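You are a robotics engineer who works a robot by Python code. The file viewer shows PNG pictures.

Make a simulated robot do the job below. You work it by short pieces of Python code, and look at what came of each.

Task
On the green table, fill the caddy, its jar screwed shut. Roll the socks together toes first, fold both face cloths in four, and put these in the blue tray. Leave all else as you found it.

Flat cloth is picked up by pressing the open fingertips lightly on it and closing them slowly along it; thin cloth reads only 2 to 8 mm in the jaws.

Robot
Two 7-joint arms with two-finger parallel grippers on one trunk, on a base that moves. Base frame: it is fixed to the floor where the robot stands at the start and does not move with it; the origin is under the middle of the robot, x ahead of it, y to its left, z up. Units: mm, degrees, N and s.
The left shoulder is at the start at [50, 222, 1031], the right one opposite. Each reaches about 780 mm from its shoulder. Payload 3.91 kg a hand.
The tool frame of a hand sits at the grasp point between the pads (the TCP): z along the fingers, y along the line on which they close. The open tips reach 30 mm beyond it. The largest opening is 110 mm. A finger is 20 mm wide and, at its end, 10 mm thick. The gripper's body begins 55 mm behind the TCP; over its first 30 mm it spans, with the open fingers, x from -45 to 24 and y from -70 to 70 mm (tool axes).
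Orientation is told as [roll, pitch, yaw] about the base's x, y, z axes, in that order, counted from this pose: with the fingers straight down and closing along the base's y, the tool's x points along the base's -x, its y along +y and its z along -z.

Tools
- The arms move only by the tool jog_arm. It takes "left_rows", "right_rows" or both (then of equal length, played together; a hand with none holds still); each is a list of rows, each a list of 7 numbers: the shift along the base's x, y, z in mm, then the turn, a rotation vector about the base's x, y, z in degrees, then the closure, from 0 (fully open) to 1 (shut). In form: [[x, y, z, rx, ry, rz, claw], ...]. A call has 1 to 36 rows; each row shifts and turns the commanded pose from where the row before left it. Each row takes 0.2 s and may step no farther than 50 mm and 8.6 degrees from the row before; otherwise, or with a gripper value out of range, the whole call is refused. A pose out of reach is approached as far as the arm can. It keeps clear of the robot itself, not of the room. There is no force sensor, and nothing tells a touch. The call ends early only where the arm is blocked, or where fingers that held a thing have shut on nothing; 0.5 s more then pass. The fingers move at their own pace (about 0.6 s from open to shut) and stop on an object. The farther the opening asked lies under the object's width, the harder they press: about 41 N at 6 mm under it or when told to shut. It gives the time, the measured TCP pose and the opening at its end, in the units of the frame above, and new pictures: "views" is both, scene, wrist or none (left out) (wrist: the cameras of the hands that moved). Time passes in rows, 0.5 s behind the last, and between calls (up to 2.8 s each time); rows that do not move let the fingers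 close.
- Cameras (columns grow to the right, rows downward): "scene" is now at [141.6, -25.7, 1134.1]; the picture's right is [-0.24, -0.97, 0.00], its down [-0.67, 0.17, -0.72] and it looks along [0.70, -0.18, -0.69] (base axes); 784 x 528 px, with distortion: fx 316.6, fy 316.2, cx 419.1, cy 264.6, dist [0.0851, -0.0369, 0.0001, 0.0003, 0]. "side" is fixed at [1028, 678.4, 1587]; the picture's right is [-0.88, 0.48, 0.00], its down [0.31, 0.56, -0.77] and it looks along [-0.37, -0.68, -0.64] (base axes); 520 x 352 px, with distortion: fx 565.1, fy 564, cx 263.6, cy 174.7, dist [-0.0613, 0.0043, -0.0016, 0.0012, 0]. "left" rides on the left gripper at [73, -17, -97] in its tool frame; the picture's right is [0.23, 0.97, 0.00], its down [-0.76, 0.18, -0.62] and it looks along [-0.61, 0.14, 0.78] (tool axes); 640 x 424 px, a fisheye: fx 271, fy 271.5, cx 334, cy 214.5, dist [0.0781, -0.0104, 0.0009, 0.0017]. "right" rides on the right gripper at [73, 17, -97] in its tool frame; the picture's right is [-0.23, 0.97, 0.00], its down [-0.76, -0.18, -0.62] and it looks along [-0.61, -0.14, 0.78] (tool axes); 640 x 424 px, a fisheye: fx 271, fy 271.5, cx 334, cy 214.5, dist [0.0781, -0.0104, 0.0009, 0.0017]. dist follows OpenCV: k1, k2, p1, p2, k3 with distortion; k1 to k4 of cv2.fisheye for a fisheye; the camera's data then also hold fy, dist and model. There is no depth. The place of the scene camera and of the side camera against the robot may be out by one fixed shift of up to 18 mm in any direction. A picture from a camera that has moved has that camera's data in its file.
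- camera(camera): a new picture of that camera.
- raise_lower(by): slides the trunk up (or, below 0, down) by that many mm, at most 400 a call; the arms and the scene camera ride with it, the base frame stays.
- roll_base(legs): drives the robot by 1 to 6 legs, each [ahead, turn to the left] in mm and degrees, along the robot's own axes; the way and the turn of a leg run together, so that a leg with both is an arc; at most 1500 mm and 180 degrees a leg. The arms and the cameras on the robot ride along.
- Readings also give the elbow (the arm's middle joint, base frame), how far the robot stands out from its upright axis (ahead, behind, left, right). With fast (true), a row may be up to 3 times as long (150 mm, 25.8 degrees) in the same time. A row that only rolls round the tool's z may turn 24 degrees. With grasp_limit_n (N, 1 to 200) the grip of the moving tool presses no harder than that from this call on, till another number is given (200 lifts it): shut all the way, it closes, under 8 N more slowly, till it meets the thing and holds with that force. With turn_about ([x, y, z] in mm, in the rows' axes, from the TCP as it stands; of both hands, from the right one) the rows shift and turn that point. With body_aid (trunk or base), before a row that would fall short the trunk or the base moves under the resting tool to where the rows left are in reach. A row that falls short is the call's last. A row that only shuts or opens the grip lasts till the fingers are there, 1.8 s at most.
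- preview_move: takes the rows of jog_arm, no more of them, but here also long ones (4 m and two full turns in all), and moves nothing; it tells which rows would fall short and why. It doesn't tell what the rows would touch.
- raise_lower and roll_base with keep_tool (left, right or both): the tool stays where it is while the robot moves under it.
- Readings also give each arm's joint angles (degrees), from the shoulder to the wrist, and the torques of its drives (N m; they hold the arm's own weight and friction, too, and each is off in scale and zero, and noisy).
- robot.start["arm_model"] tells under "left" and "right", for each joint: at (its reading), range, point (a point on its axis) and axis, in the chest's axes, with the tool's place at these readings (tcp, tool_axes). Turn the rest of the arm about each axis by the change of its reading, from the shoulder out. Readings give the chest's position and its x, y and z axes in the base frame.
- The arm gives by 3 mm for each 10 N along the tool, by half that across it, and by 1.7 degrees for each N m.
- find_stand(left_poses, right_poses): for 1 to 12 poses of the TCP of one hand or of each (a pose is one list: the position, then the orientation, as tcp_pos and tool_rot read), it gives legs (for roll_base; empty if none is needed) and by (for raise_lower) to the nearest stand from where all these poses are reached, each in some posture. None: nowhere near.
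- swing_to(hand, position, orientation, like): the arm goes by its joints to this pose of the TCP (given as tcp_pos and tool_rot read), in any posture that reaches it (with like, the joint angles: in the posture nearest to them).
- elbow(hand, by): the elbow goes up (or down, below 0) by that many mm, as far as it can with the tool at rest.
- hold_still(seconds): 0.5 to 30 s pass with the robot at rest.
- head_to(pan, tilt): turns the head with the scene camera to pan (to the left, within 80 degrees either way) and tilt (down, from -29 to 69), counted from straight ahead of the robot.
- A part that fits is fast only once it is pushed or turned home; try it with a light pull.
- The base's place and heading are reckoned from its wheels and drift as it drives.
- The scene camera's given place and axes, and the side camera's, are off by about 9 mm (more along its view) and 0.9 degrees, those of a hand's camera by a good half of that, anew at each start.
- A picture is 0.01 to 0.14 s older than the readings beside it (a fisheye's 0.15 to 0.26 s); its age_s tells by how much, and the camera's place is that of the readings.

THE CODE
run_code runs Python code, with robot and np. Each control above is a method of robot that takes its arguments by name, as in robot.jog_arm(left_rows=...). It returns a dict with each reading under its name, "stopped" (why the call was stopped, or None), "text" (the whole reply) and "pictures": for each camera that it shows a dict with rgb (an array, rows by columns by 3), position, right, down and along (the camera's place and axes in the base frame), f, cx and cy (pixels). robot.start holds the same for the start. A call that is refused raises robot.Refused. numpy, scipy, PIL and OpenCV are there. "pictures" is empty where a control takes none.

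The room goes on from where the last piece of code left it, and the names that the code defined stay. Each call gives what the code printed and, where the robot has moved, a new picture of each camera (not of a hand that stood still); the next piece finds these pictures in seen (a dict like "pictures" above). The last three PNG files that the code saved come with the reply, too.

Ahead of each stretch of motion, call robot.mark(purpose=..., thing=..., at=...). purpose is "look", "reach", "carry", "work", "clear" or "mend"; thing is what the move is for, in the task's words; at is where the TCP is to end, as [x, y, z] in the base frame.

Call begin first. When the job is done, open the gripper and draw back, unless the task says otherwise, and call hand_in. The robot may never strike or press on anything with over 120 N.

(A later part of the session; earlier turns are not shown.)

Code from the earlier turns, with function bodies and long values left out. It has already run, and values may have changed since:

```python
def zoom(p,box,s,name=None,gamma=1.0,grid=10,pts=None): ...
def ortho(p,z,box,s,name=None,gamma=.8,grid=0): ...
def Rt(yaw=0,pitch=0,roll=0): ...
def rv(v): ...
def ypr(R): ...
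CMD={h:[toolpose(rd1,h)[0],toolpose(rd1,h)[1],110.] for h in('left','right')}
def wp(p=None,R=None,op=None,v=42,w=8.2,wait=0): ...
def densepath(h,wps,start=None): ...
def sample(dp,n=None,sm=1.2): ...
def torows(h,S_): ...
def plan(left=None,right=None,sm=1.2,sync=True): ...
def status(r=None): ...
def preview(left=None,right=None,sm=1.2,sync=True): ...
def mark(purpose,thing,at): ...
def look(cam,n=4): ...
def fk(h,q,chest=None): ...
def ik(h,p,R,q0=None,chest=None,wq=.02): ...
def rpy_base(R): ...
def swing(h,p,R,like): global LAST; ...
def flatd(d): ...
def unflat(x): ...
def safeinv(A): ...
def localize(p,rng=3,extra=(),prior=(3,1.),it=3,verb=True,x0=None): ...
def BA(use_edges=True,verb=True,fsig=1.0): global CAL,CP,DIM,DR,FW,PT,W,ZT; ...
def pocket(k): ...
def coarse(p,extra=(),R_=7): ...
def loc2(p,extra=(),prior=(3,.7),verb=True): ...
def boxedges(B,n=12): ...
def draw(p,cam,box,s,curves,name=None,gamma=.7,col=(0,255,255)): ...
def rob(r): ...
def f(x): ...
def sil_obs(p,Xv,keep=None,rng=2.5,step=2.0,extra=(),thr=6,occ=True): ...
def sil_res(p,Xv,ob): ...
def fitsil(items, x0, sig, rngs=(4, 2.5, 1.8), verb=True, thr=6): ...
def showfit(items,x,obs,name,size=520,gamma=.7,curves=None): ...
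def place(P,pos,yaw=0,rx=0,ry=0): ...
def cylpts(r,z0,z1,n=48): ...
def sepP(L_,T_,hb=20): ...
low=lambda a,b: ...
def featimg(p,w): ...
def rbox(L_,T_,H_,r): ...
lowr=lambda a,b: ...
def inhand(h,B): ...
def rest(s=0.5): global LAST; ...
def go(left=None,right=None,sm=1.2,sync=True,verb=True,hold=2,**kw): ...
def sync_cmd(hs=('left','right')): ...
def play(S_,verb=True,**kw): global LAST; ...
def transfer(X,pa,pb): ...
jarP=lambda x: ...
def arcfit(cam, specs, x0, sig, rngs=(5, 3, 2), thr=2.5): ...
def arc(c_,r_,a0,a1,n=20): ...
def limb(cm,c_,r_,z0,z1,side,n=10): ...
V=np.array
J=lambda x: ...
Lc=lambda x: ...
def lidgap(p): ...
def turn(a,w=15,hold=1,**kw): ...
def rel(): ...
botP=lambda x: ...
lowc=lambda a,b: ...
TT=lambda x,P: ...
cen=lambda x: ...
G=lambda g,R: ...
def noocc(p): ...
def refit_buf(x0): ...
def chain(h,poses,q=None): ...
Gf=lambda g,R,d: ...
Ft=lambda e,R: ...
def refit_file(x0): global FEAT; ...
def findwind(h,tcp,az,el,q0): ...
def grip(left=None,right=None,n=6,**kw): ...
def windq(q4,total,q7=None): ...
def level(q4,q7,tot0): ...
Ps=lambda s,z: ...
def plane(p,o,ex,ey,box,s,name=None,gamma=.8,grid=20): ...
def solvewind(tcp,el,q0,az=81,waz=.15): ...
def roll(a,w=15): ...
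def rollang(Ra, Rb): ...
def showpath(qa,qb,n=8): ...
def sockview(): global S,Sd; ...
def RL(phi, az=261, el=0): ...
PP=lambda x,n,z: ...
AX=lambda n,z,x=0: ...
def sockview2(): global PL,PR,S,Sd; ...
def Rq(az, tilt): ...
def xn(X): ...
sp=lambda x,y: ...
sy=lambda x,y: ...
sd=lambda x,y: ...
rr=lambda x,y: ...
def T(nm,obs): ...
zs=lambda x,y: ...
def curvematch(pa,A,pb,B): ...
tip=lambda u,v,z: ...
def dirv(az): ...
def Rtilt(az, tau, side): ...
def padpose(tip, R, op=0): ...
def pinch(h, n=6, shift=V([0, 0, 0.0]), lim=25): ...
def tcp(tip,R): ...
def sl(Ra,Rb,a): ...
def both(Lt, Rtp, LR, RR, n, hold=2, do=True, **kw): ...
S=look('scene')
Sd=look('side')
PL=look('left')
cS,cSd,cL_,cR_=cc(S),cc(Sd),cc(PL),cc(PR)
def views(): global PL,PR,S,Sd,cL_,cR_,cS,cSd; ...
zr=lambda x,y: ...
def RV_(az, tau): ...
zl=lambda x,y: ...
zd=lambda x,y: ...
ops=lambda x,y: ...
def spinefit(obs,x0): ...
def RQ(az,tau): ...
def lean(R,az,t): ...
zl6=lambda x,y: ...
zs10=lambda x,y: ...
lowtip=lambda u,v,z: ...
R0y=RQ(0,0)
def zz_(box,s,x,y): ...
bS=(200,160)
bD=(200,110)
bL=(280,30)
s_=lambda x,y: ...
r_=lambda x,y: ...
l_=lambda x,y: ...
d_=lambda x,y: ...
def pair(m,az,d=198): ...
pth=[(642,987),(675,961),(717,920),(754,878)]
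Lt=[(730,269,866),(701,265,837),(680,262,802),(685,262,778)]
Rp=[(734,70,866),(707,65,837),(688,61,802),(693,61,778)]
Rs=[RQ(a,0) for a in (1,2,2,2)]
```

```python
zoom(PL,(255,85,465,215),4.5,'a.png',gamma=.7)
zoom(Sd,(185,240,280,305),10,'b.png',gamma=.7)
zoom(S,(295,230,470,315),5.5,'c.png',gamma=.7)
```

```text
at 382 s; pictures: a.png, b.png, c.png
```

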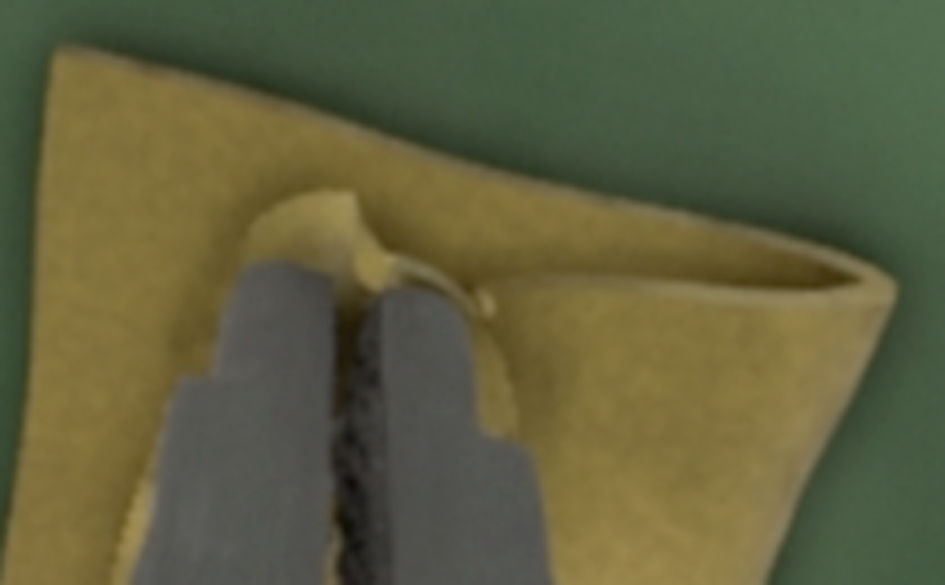

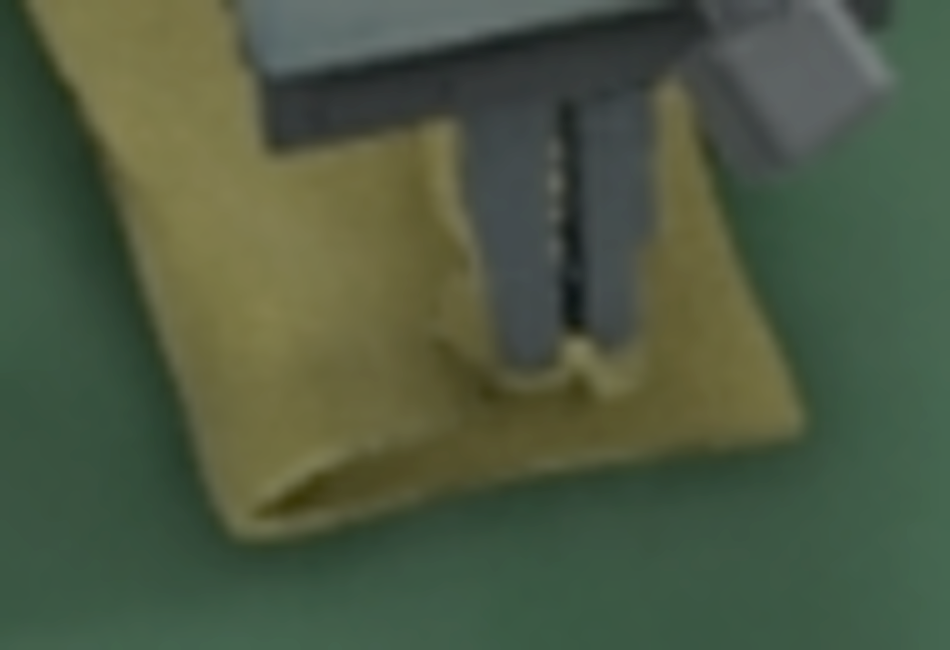

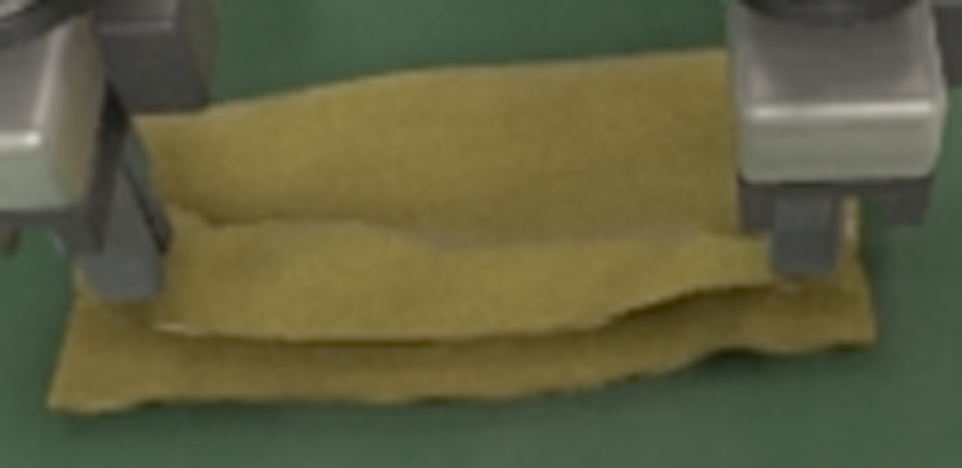

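```python
Rr=RQ(2,0)
go([wp(p=tcp((697,263.5,790),Rr),v=10),wp(p=tcp((704,264,780),Rr),v=8)],[wp(p=tcp((697,62,783),Rr),v=5),wp(p=tcp((700,62,779),Rr),v=4)],sm=.8,hold=1)
views()
ortho(cS,768,(600,800,10,320),3,'a.png',grid=20)
ortho(cL_,768,(600,800,150,320),4.5,'b.png',grid=10)
zoom(Sd,(185,240,280,305),10,'c.png',gamma=.7)
```

```text
L [704.3 263.8 810.6] ypr [-88.1  -0.1   0.1] op 3.4 | err [ 0.3 -0.2  0.6] [-0.1 -0.1 -0.1] | q [81, 41, -103, 98, -100, 72, 151] tq [10.08, 0.75, 7.57, 1.04, -0.17, 0.12, -0.09]
R [700.1  62.1 809.7] ypr [-88.1   0.    0. ] op 4.2 | err [0.1 0.1 0.7] [ 0.   0.  -0.1] | q [92, 11, -118, 86, -86, 62, -18] tq [12.11, 0.1, 4.79, -0.26, 0.05, 0.09, -0.04]
t 383.1 chest [ 263.5   84.2 1132.8] stopped: None
at 383 s; pictures: scene, right, left, side, a.png, b.png, c.png
```

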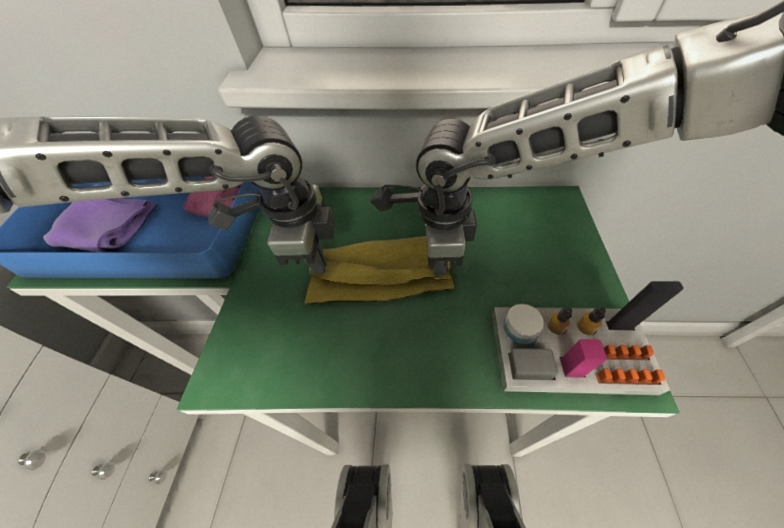

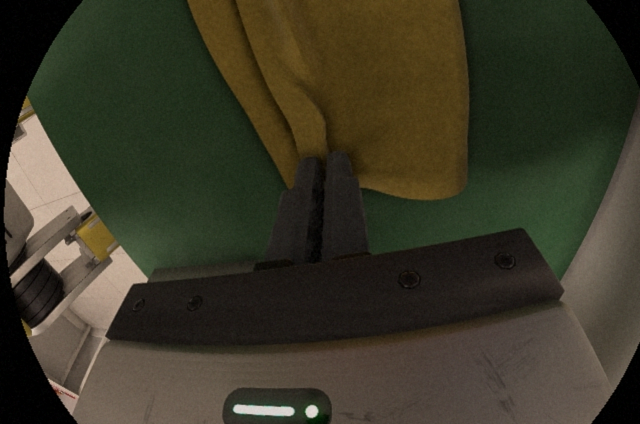

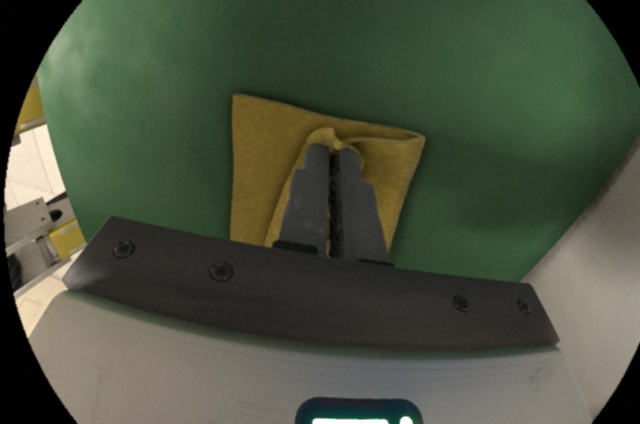

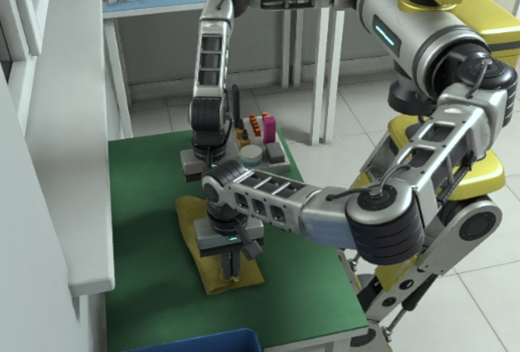

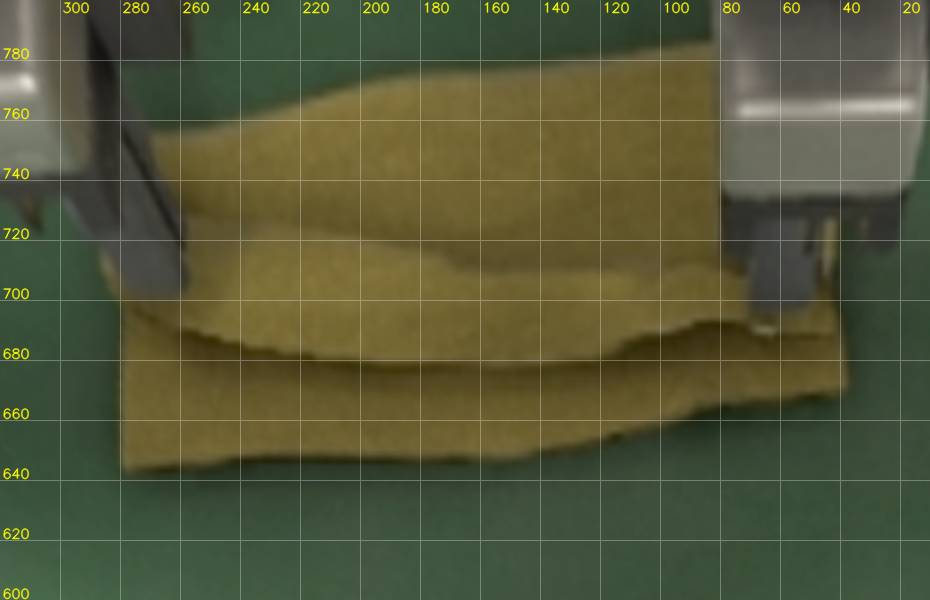

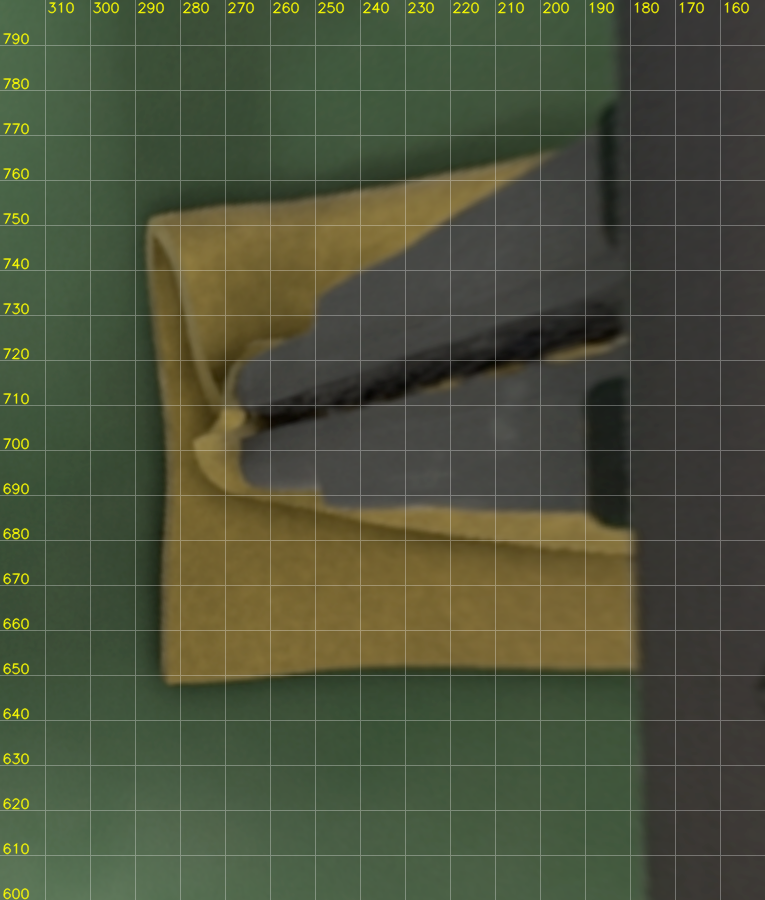

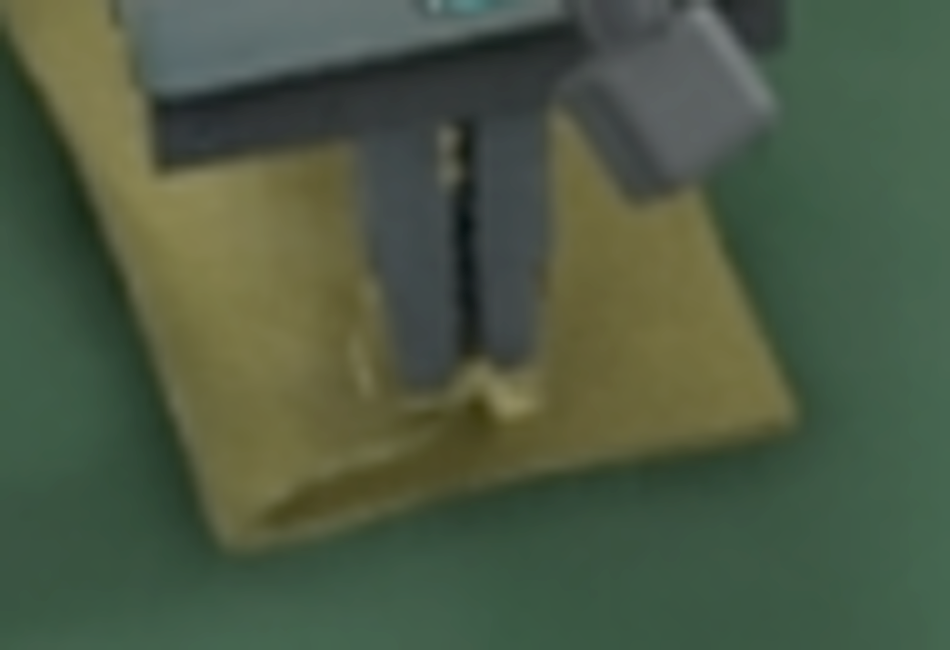

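```python
Rr=RQ(4,0)
mark('mend','yellow face cloth',tcp((683,263,779),Rr))
try: both([(710,263,826),(740,263,864),(772,263,861)],[(716,63,827),(756,63,867),(787,63,865)],[RQ(3,0),Rr,Rr],[RQ(3,0),Rr,Rr],9,hold=1)
except RuntimeError as e: print(e)
views()
zoom(Sd,(165,225,280,305),8,'a.png',gamma=.7)
zoom(PL,(185,55,425,235),4,'b.png',gamma=.7)
ortho(cS,766,(600,800,10,320),3,'c.png',grid=20)
```

```text
[(20, np.float64(0.5)), (22, np.float64(0.5))] every row is in reach
L [771.5 263.  891.4] ypr [-86.3  -0.1   0.1] op 3.4 | err [-0.5 -0.   0.4] [-0.1 -0.1 -0.3] | q [88, 35, -98, 84, -90, 81, 142] tq [12.41, 0.67, 8.06, 0.19, -0.04, 0.11, -0.02]
R [786.8  62.8 895.4] ypr [-86.2   0.1   0. ] op 4.2 | err [-0.2 -0.2  0.4] [ 0.1  0.  -0.2] | q [95, 7, -110, 65, -77, 75, -39] tq [14.77, 1.09, 4.57, -0.49, 0.01, 0.02, -0.03]
t 385.7 chest [ 263.5   84.2 1134.3] stopped: None
at 386 s; pictures: scene, right, left, side, a.png, b.png, c.png
```

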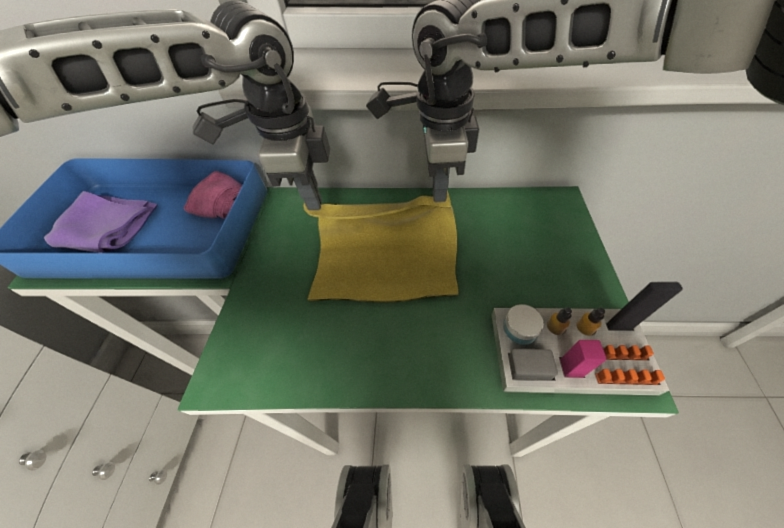

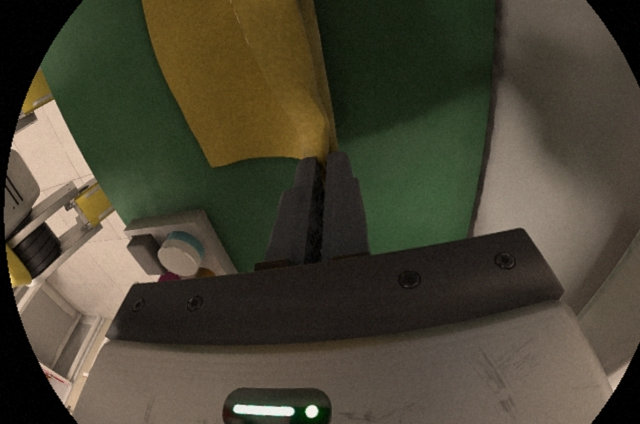

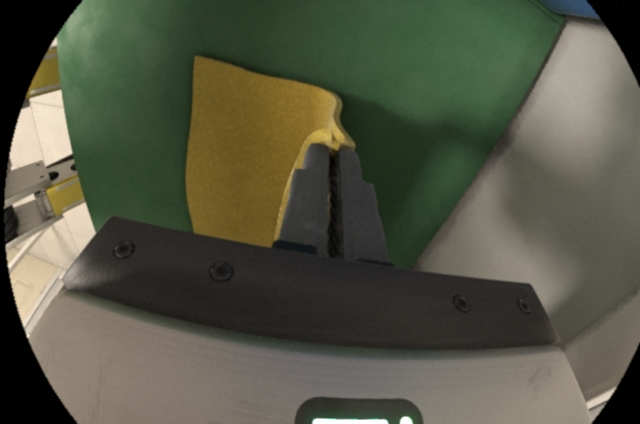

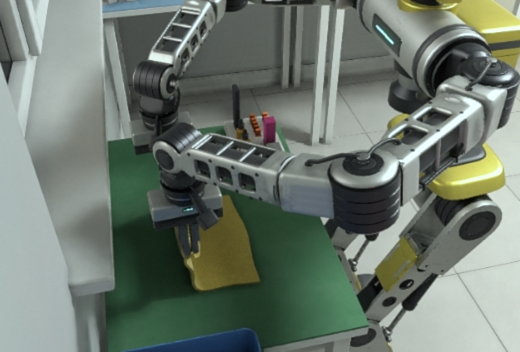

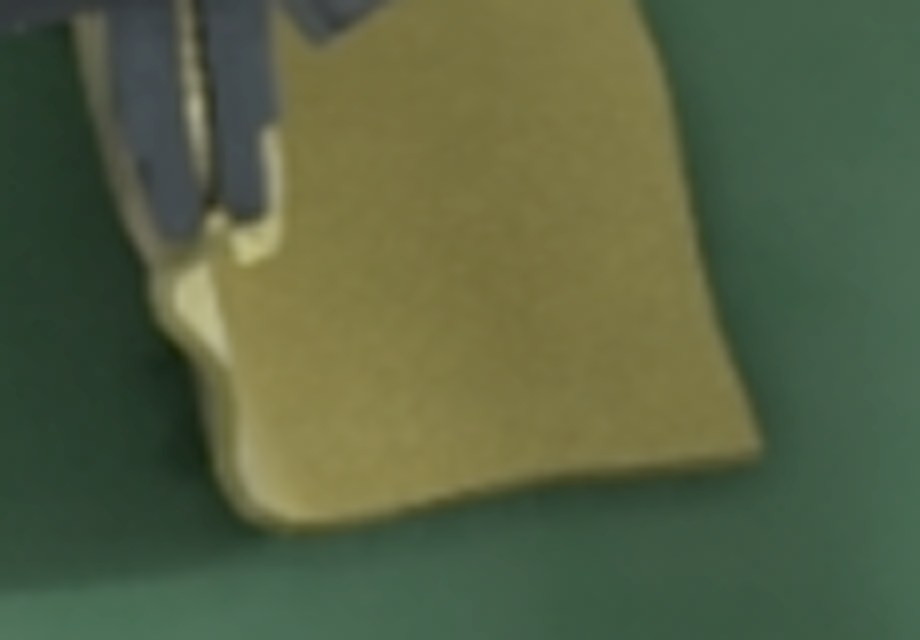

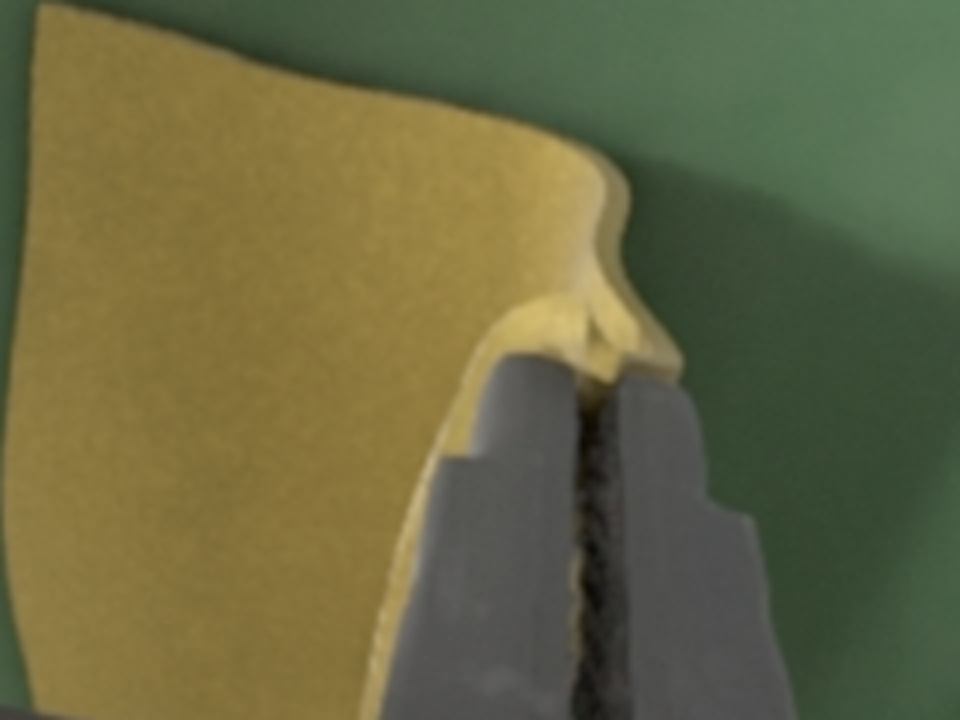

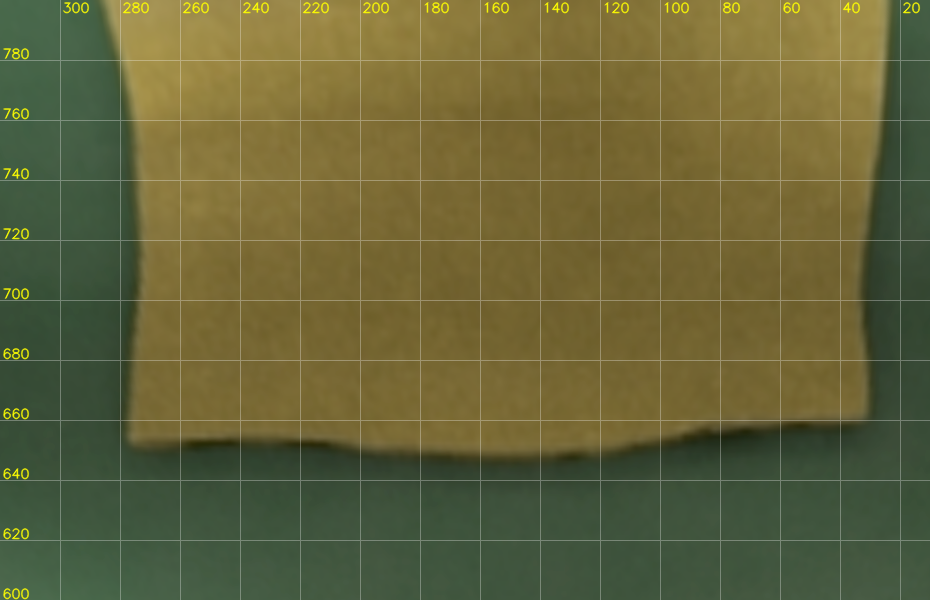

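```python
Rr=RQ(3,0)
mark('work','yellow face cloth',tcp((687,258,779),Rr))
try: both([(775,262,857),(748,261,852),(713,259,836),(691,258,809),(687,258,779)],[(786,61,863),(762,60,858),(727,58,840),(703,56,811),(698,56,779)],[Rr]*5,[Rr]*5,11,hold=1)
except RuntimeError as e: print(e)
views()
ortho(cS,768,(600,800,10,320),3,'a.png',grid=20)
ortho(cL_,768,(600,800,150,320),4.5,'b.png',grid=10)
ortho(cR_,768,(600,800,10,180),4.5,'c.png',grid=10)
```

```text
[(16, np.float64(1.0)), (17, np.float64(1.0))] every row is in reach
L [686.7 257.8 809.3] ypr [-86.7  -0.2   0.1] op 3.4 | err [-0.3 -0.2  0.3] [-0.2 -0.1  0.3] | q [82, 42, -104, 102, -101, 72, 156] tq [10.13, 0.23, 7.82, 0.79, -0.01, 0.17, -0.11]
R [697.6  55.7 809.4] ypr [-87.1   0.1  -0. ] op 4.2 | err [-0.4 -0.3  0.4] [ 0.1  0.  -0.1] | q [92, 12, -119, 88, -86, 62, -19] tq [12.42, 0.13, 4.84, 0.04, 0.07, 0.09, -0.02]
t 388.6 chest [ 263.5   84.2 1131.2] stopped: None
at 389 s; pictures: scene, right, left, side, a.png, b.png, c.png
```

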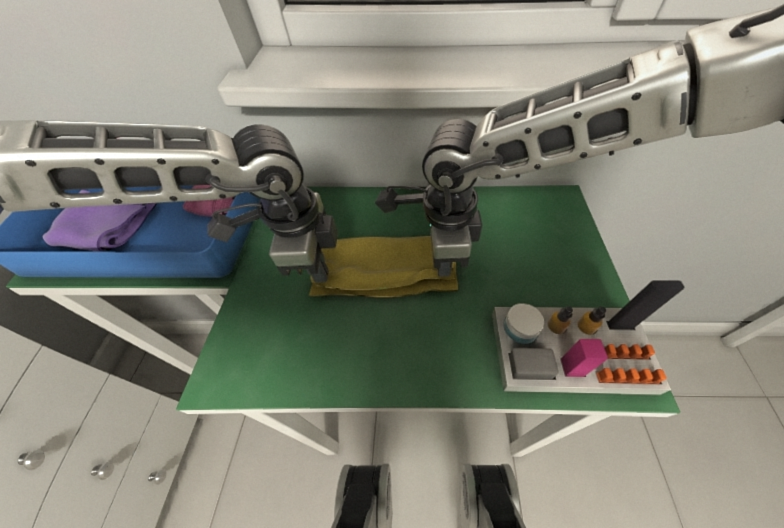

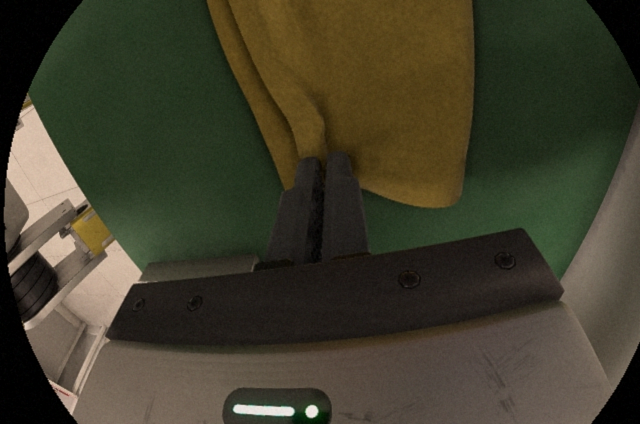

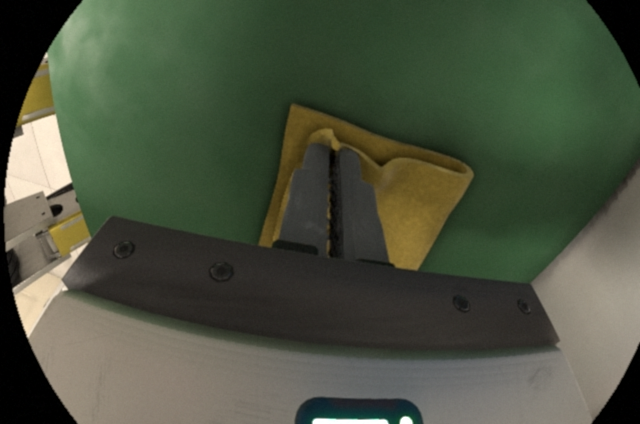

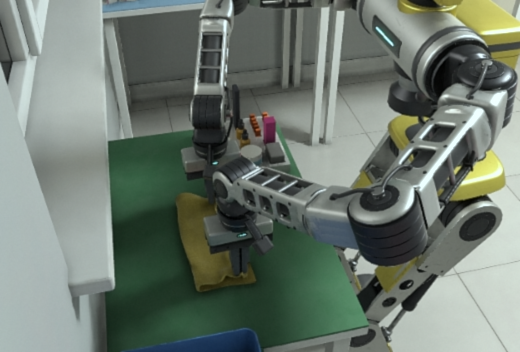

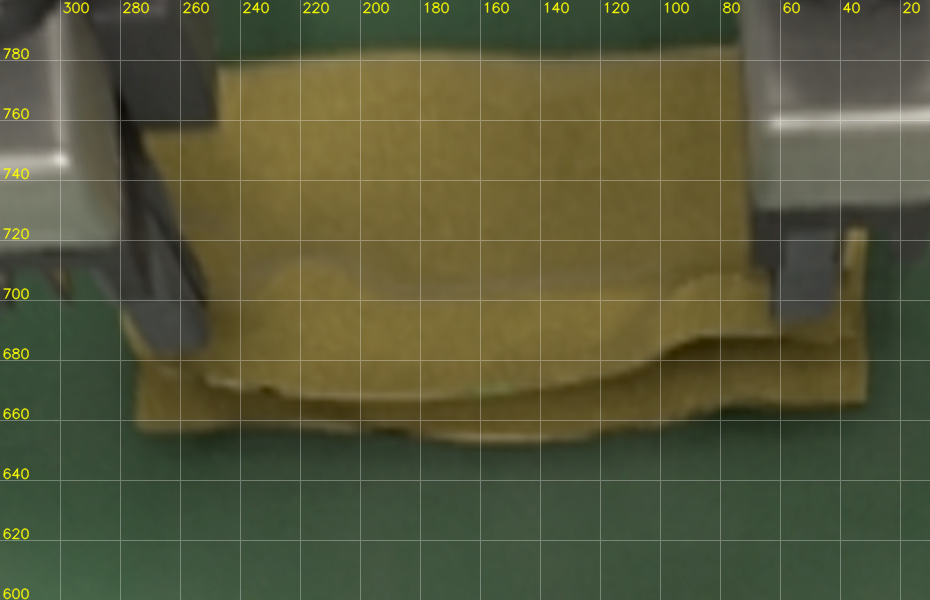

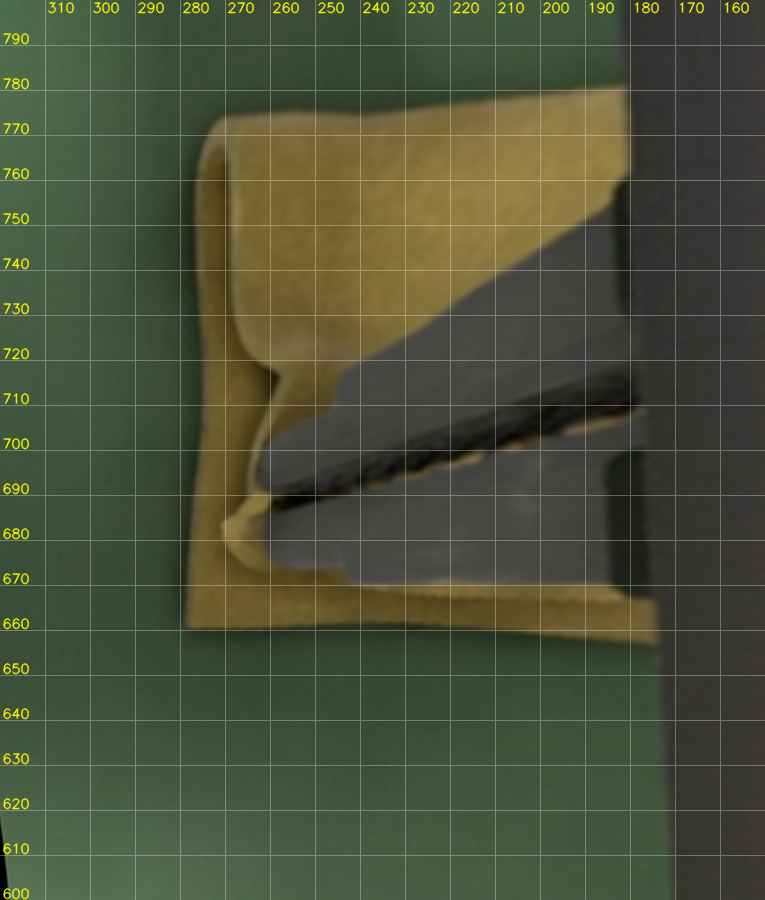

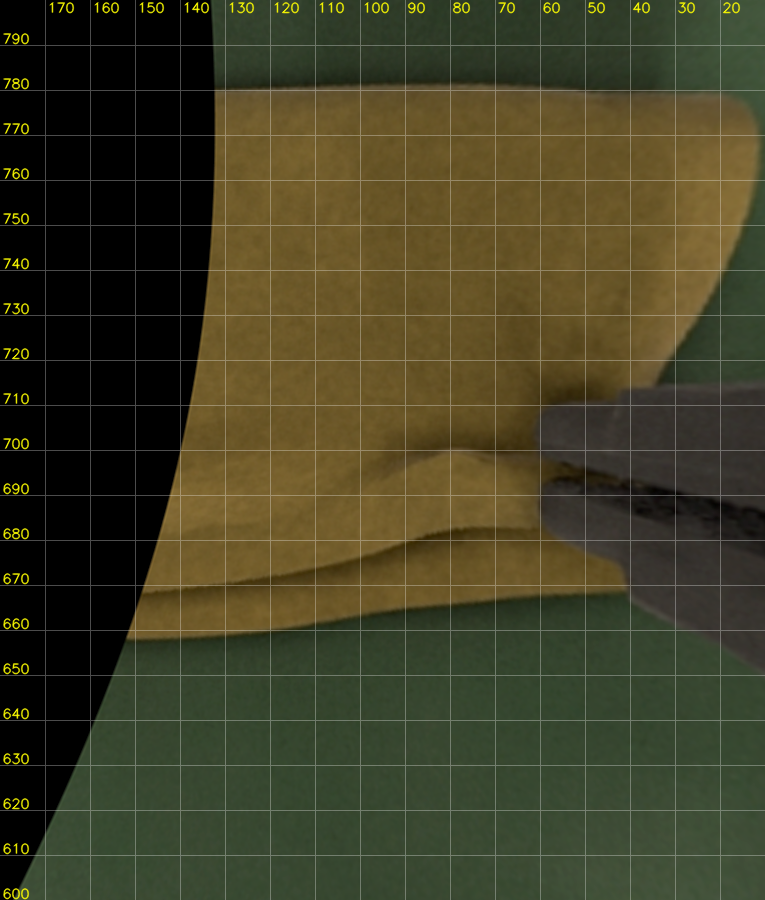

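```python
pL=CMD['left'][0].copy();pR=CMD['right'][0].copy()
mark('clear','yellow face cloth',(715,262,860))
go([wp(p=pL+V([3,0,2]),op=26,v=2)],[wp(p=pR+V([0,0,2]),op=26,v=1.2)],sm=.5,hold=0,verb=False)
Rl=RQ(-35,0)
Lw=[wp(p=pL+V([4,0,24]),v=16,op=28),wp(p=V([705,262,858]),R=Rl,v=20,op=32)]
Rw=[wp(p=pR+V([1,0,24]),v=16),wp(p=V([715,10,880]),R=RQ(8,0),v=36),wp(p=V([735,-90,925]),R=RQ(15,0),v=40)]
r=preview(Lw,Rw);print(r['text'])
if 'every row' in r['text']:
    go(Lw,Rw,hold=1)
    views()
    ortho(cS,768,(600,820,0,320),3,'a.png',grid=20)
    ortho(cL_,768,(600,820,130,320),4,'b.png',grid=10)
    zoom(Sd,(160,180,290,305),7,'c.png',gamma=.7)
```

```text
8 rows: every row is in reach
every row is in reach
L [705.  261.5 859. ] ypr [-125.     0.2   -0.1] op 31.5 | err [ 0.  -0.5  1. ] [ 0.2 -0.   0. ] | q [87, 42, -102, 101, -95, 77, 115] tq [10.88, -0.22, 8.36, 0.24, 0.04, 0.16, -0.04]
R [734.3 -90.9 926. ] ypr [-75.   0.   0.] op 25.8 | err [-0.7 -0.9  1. ] [0. 0. 0.] | q [106, 38, -115, 96, -78, 74, -51] tq [12.15, -1.01, 5.35, -0.35, 0.04, 0.07, -0.03]
t 391.4 chest [ 263.5   84.2 1132.8] stopped: None
at 391 s; pictures: scene, right, left, side, a.png, b.png, c.png
```

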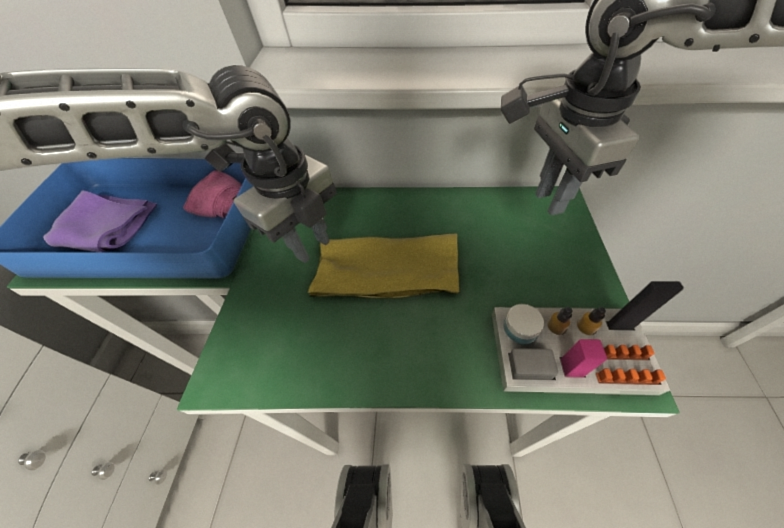

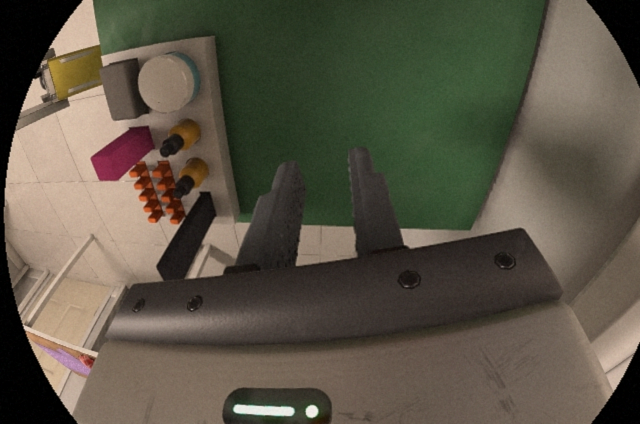

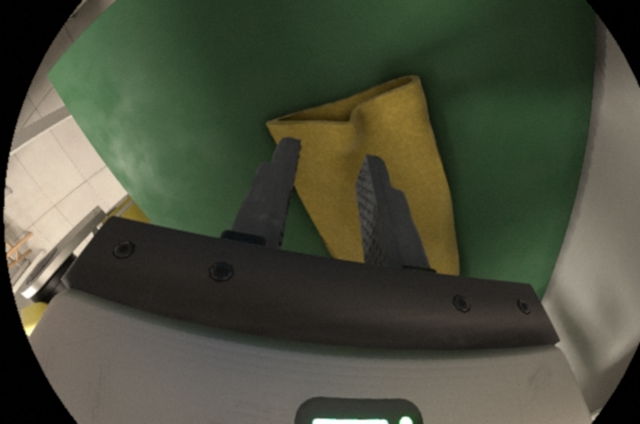

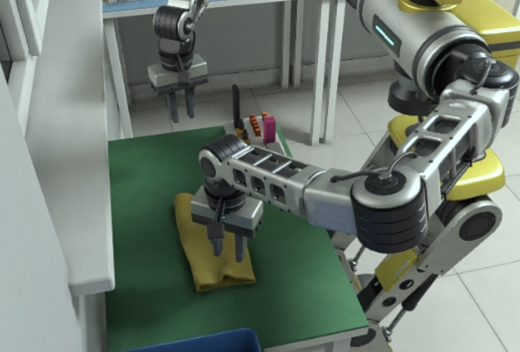

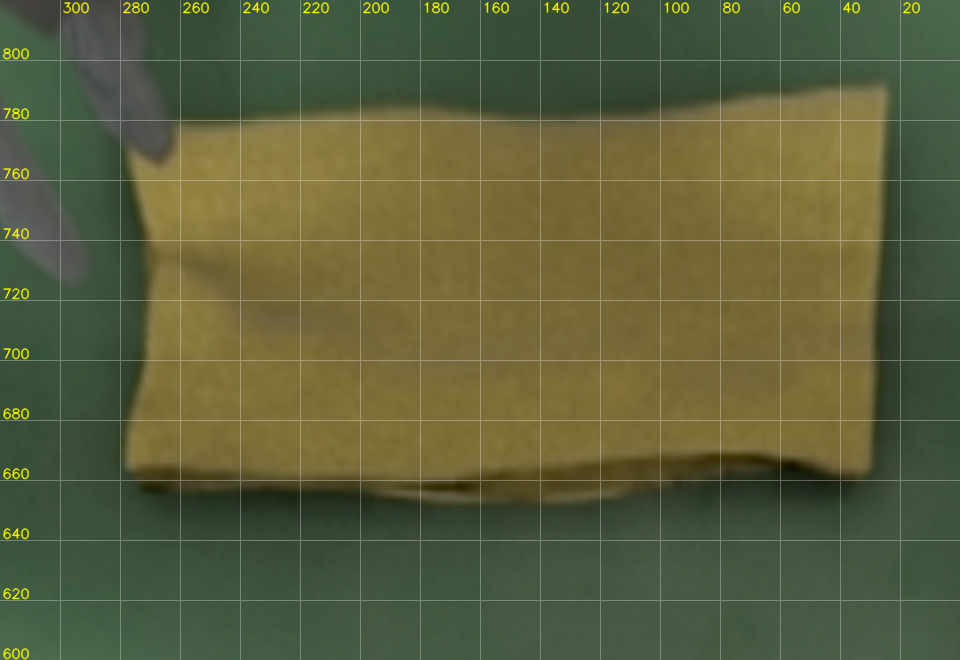

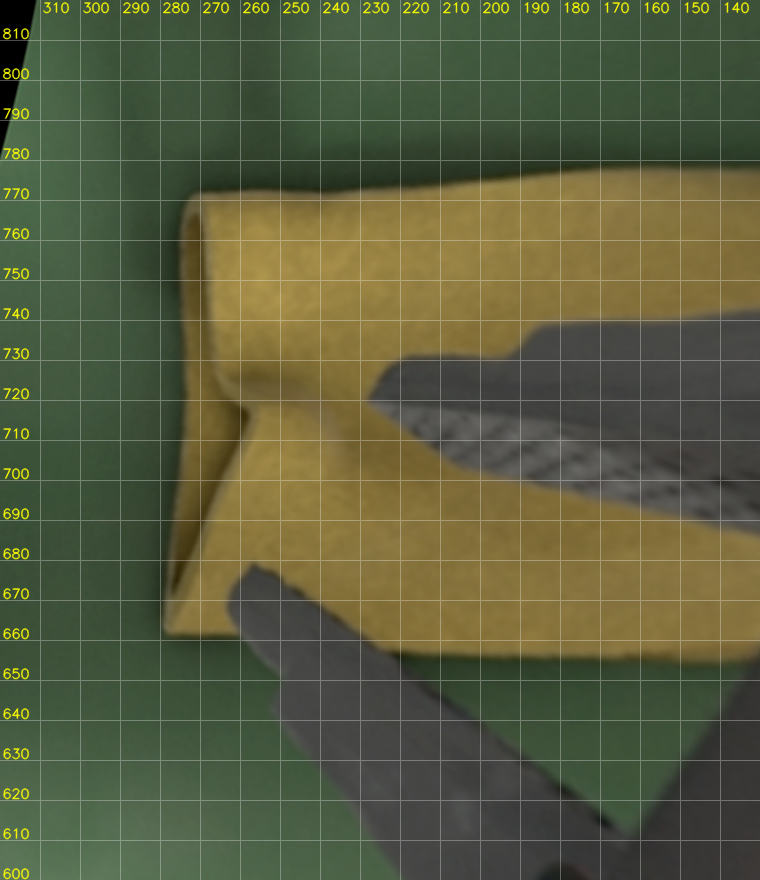

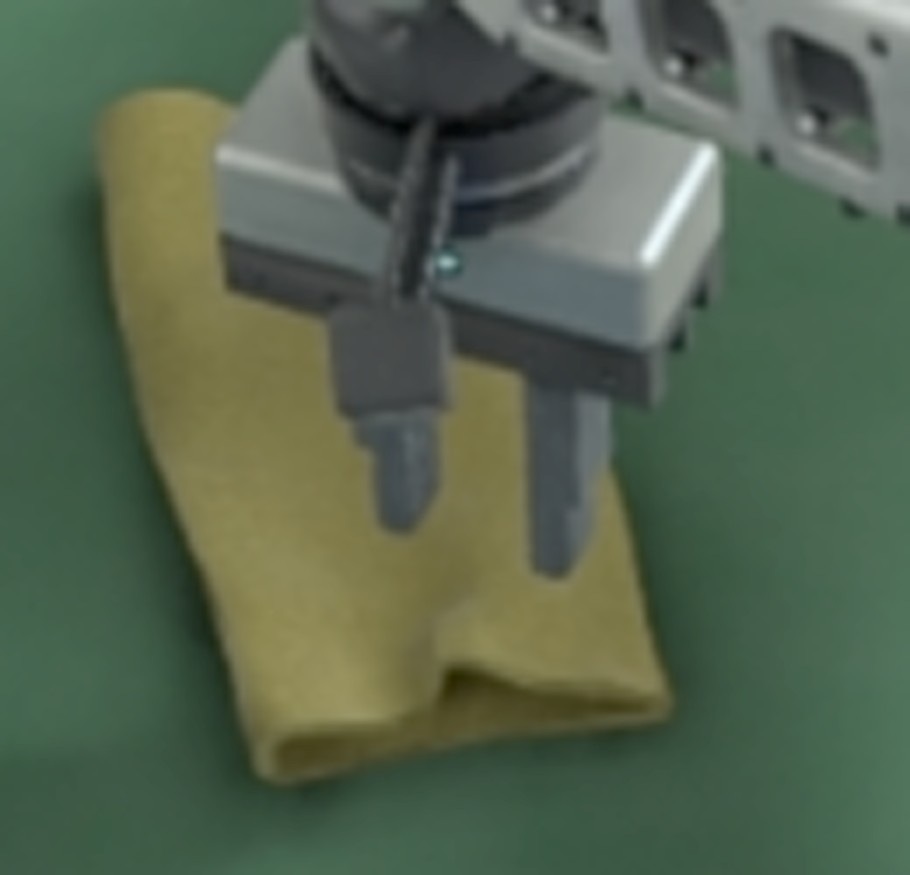

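```python
R2=RV_(91,0)
fin=lean(R2,-89,38)
chain('left',[(tcp(t,R),R) for t,R in [((718,160,825),RQ(-70,0)),((721,55,795),R2),((721,55,766),R2),((720,100,830),lean(R2,-89,5)),((719,170,852),lean(R2,-89,18)),((718,230,825),lean(R2,-89,32)),((717,259,786),fin)]])
Lw=[wp(p=V([716,160,856]),R=RQ(-64,0),v=34),wp(p=V([720,75,838]),R=R2,v=34),wp(p=V([721,55,824]),v=18)]
Rw=[wp(p=V([735,-175,940]),v=30)]
r=preview(Lw,Rw);print(r['text'])
if 'every row' in r['text']:
    mark('reach','yellow face cloth',(721,55,796))
    go(Lw,Rw,hold=1)
    views()
    ortho(cL_,770,(640,800,-10,130),5,'a.png',grid=10)
    zoom(Sd,(160,180,290,305),7,'c.png',gamma=.7)
```

```text
[718. 160. 855.] [  86.   24. -101.   91.  -94.   77.   87.] 0.0 elbow [ 591.  411. 1109.] wrist [ 718.  160. 1045.]
[721.  55. 825.] [  82.    4. -102.   73.  -95.   76.   71.] 0.0 elbow [ 608.  311. 1086.] wrist [ 721.   55. 1015.]
[721.  55. 796.] [  79.    3. -103.   70.  -96.   73.   70.] 0.0 elbow [ 605.  305. 1071.] wrist [721.  55. 986.]
[720. 103. 860.] [ 85.  17. -99.  86. -93.  75.  70.] 0.0 elbow [ 601.  377. 1103.] wrist [ 720.  119. 1049.]
[719. 179. 881.] [ 83.  38. -93.  97. -87.  67.  58.] 0.0 elbow [ 557.  475. 1100.] wrist [ 718.  238. 1061.]
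[718. 246. 850.] [ 72.  52. -88.  96. -76.  58.  35.] 0.0 elbow [ 501.  530. 1072.] wrist [ 716.  347. 1012.]
[717. 277. 810.] [ 63.  55. -85.  89. -68.  54.  19.] 0.0 elbow [ 481.  538. 1050.] wrist [715. 394. 959.]
10 rows: every row is in reach
every row is in reach
L [720.6  54.4 824.3] ypr [-178.9   -0.2   -0.1] op 31.5 | err [-0.4 -0.6  0.3] [0.1 0.2 0.1] | q [82, 4, -102, 73, -94, 76, 71] tq [11.57, -1.07, 7.55, -0.02, -0.1, 0.05, -0.12]
R [ 734.4 -175.3  940.8] ypr [-75.1  -0.1   0. ] op 25.8 | err [-0.6 -0.3  0.8] [-0.1 -0.  -0.1] | q [109, 49, -117, 96, -79, 77, -62] tq [11.29, -1.42, 5.44, -0.72, 0.08, 0.08, -0.07]
t 393.9 chest [ 263.5   84.2 1132.3] stopped: None
at 394 s; pictures: scene, right, left, side, a.png, c.png
```

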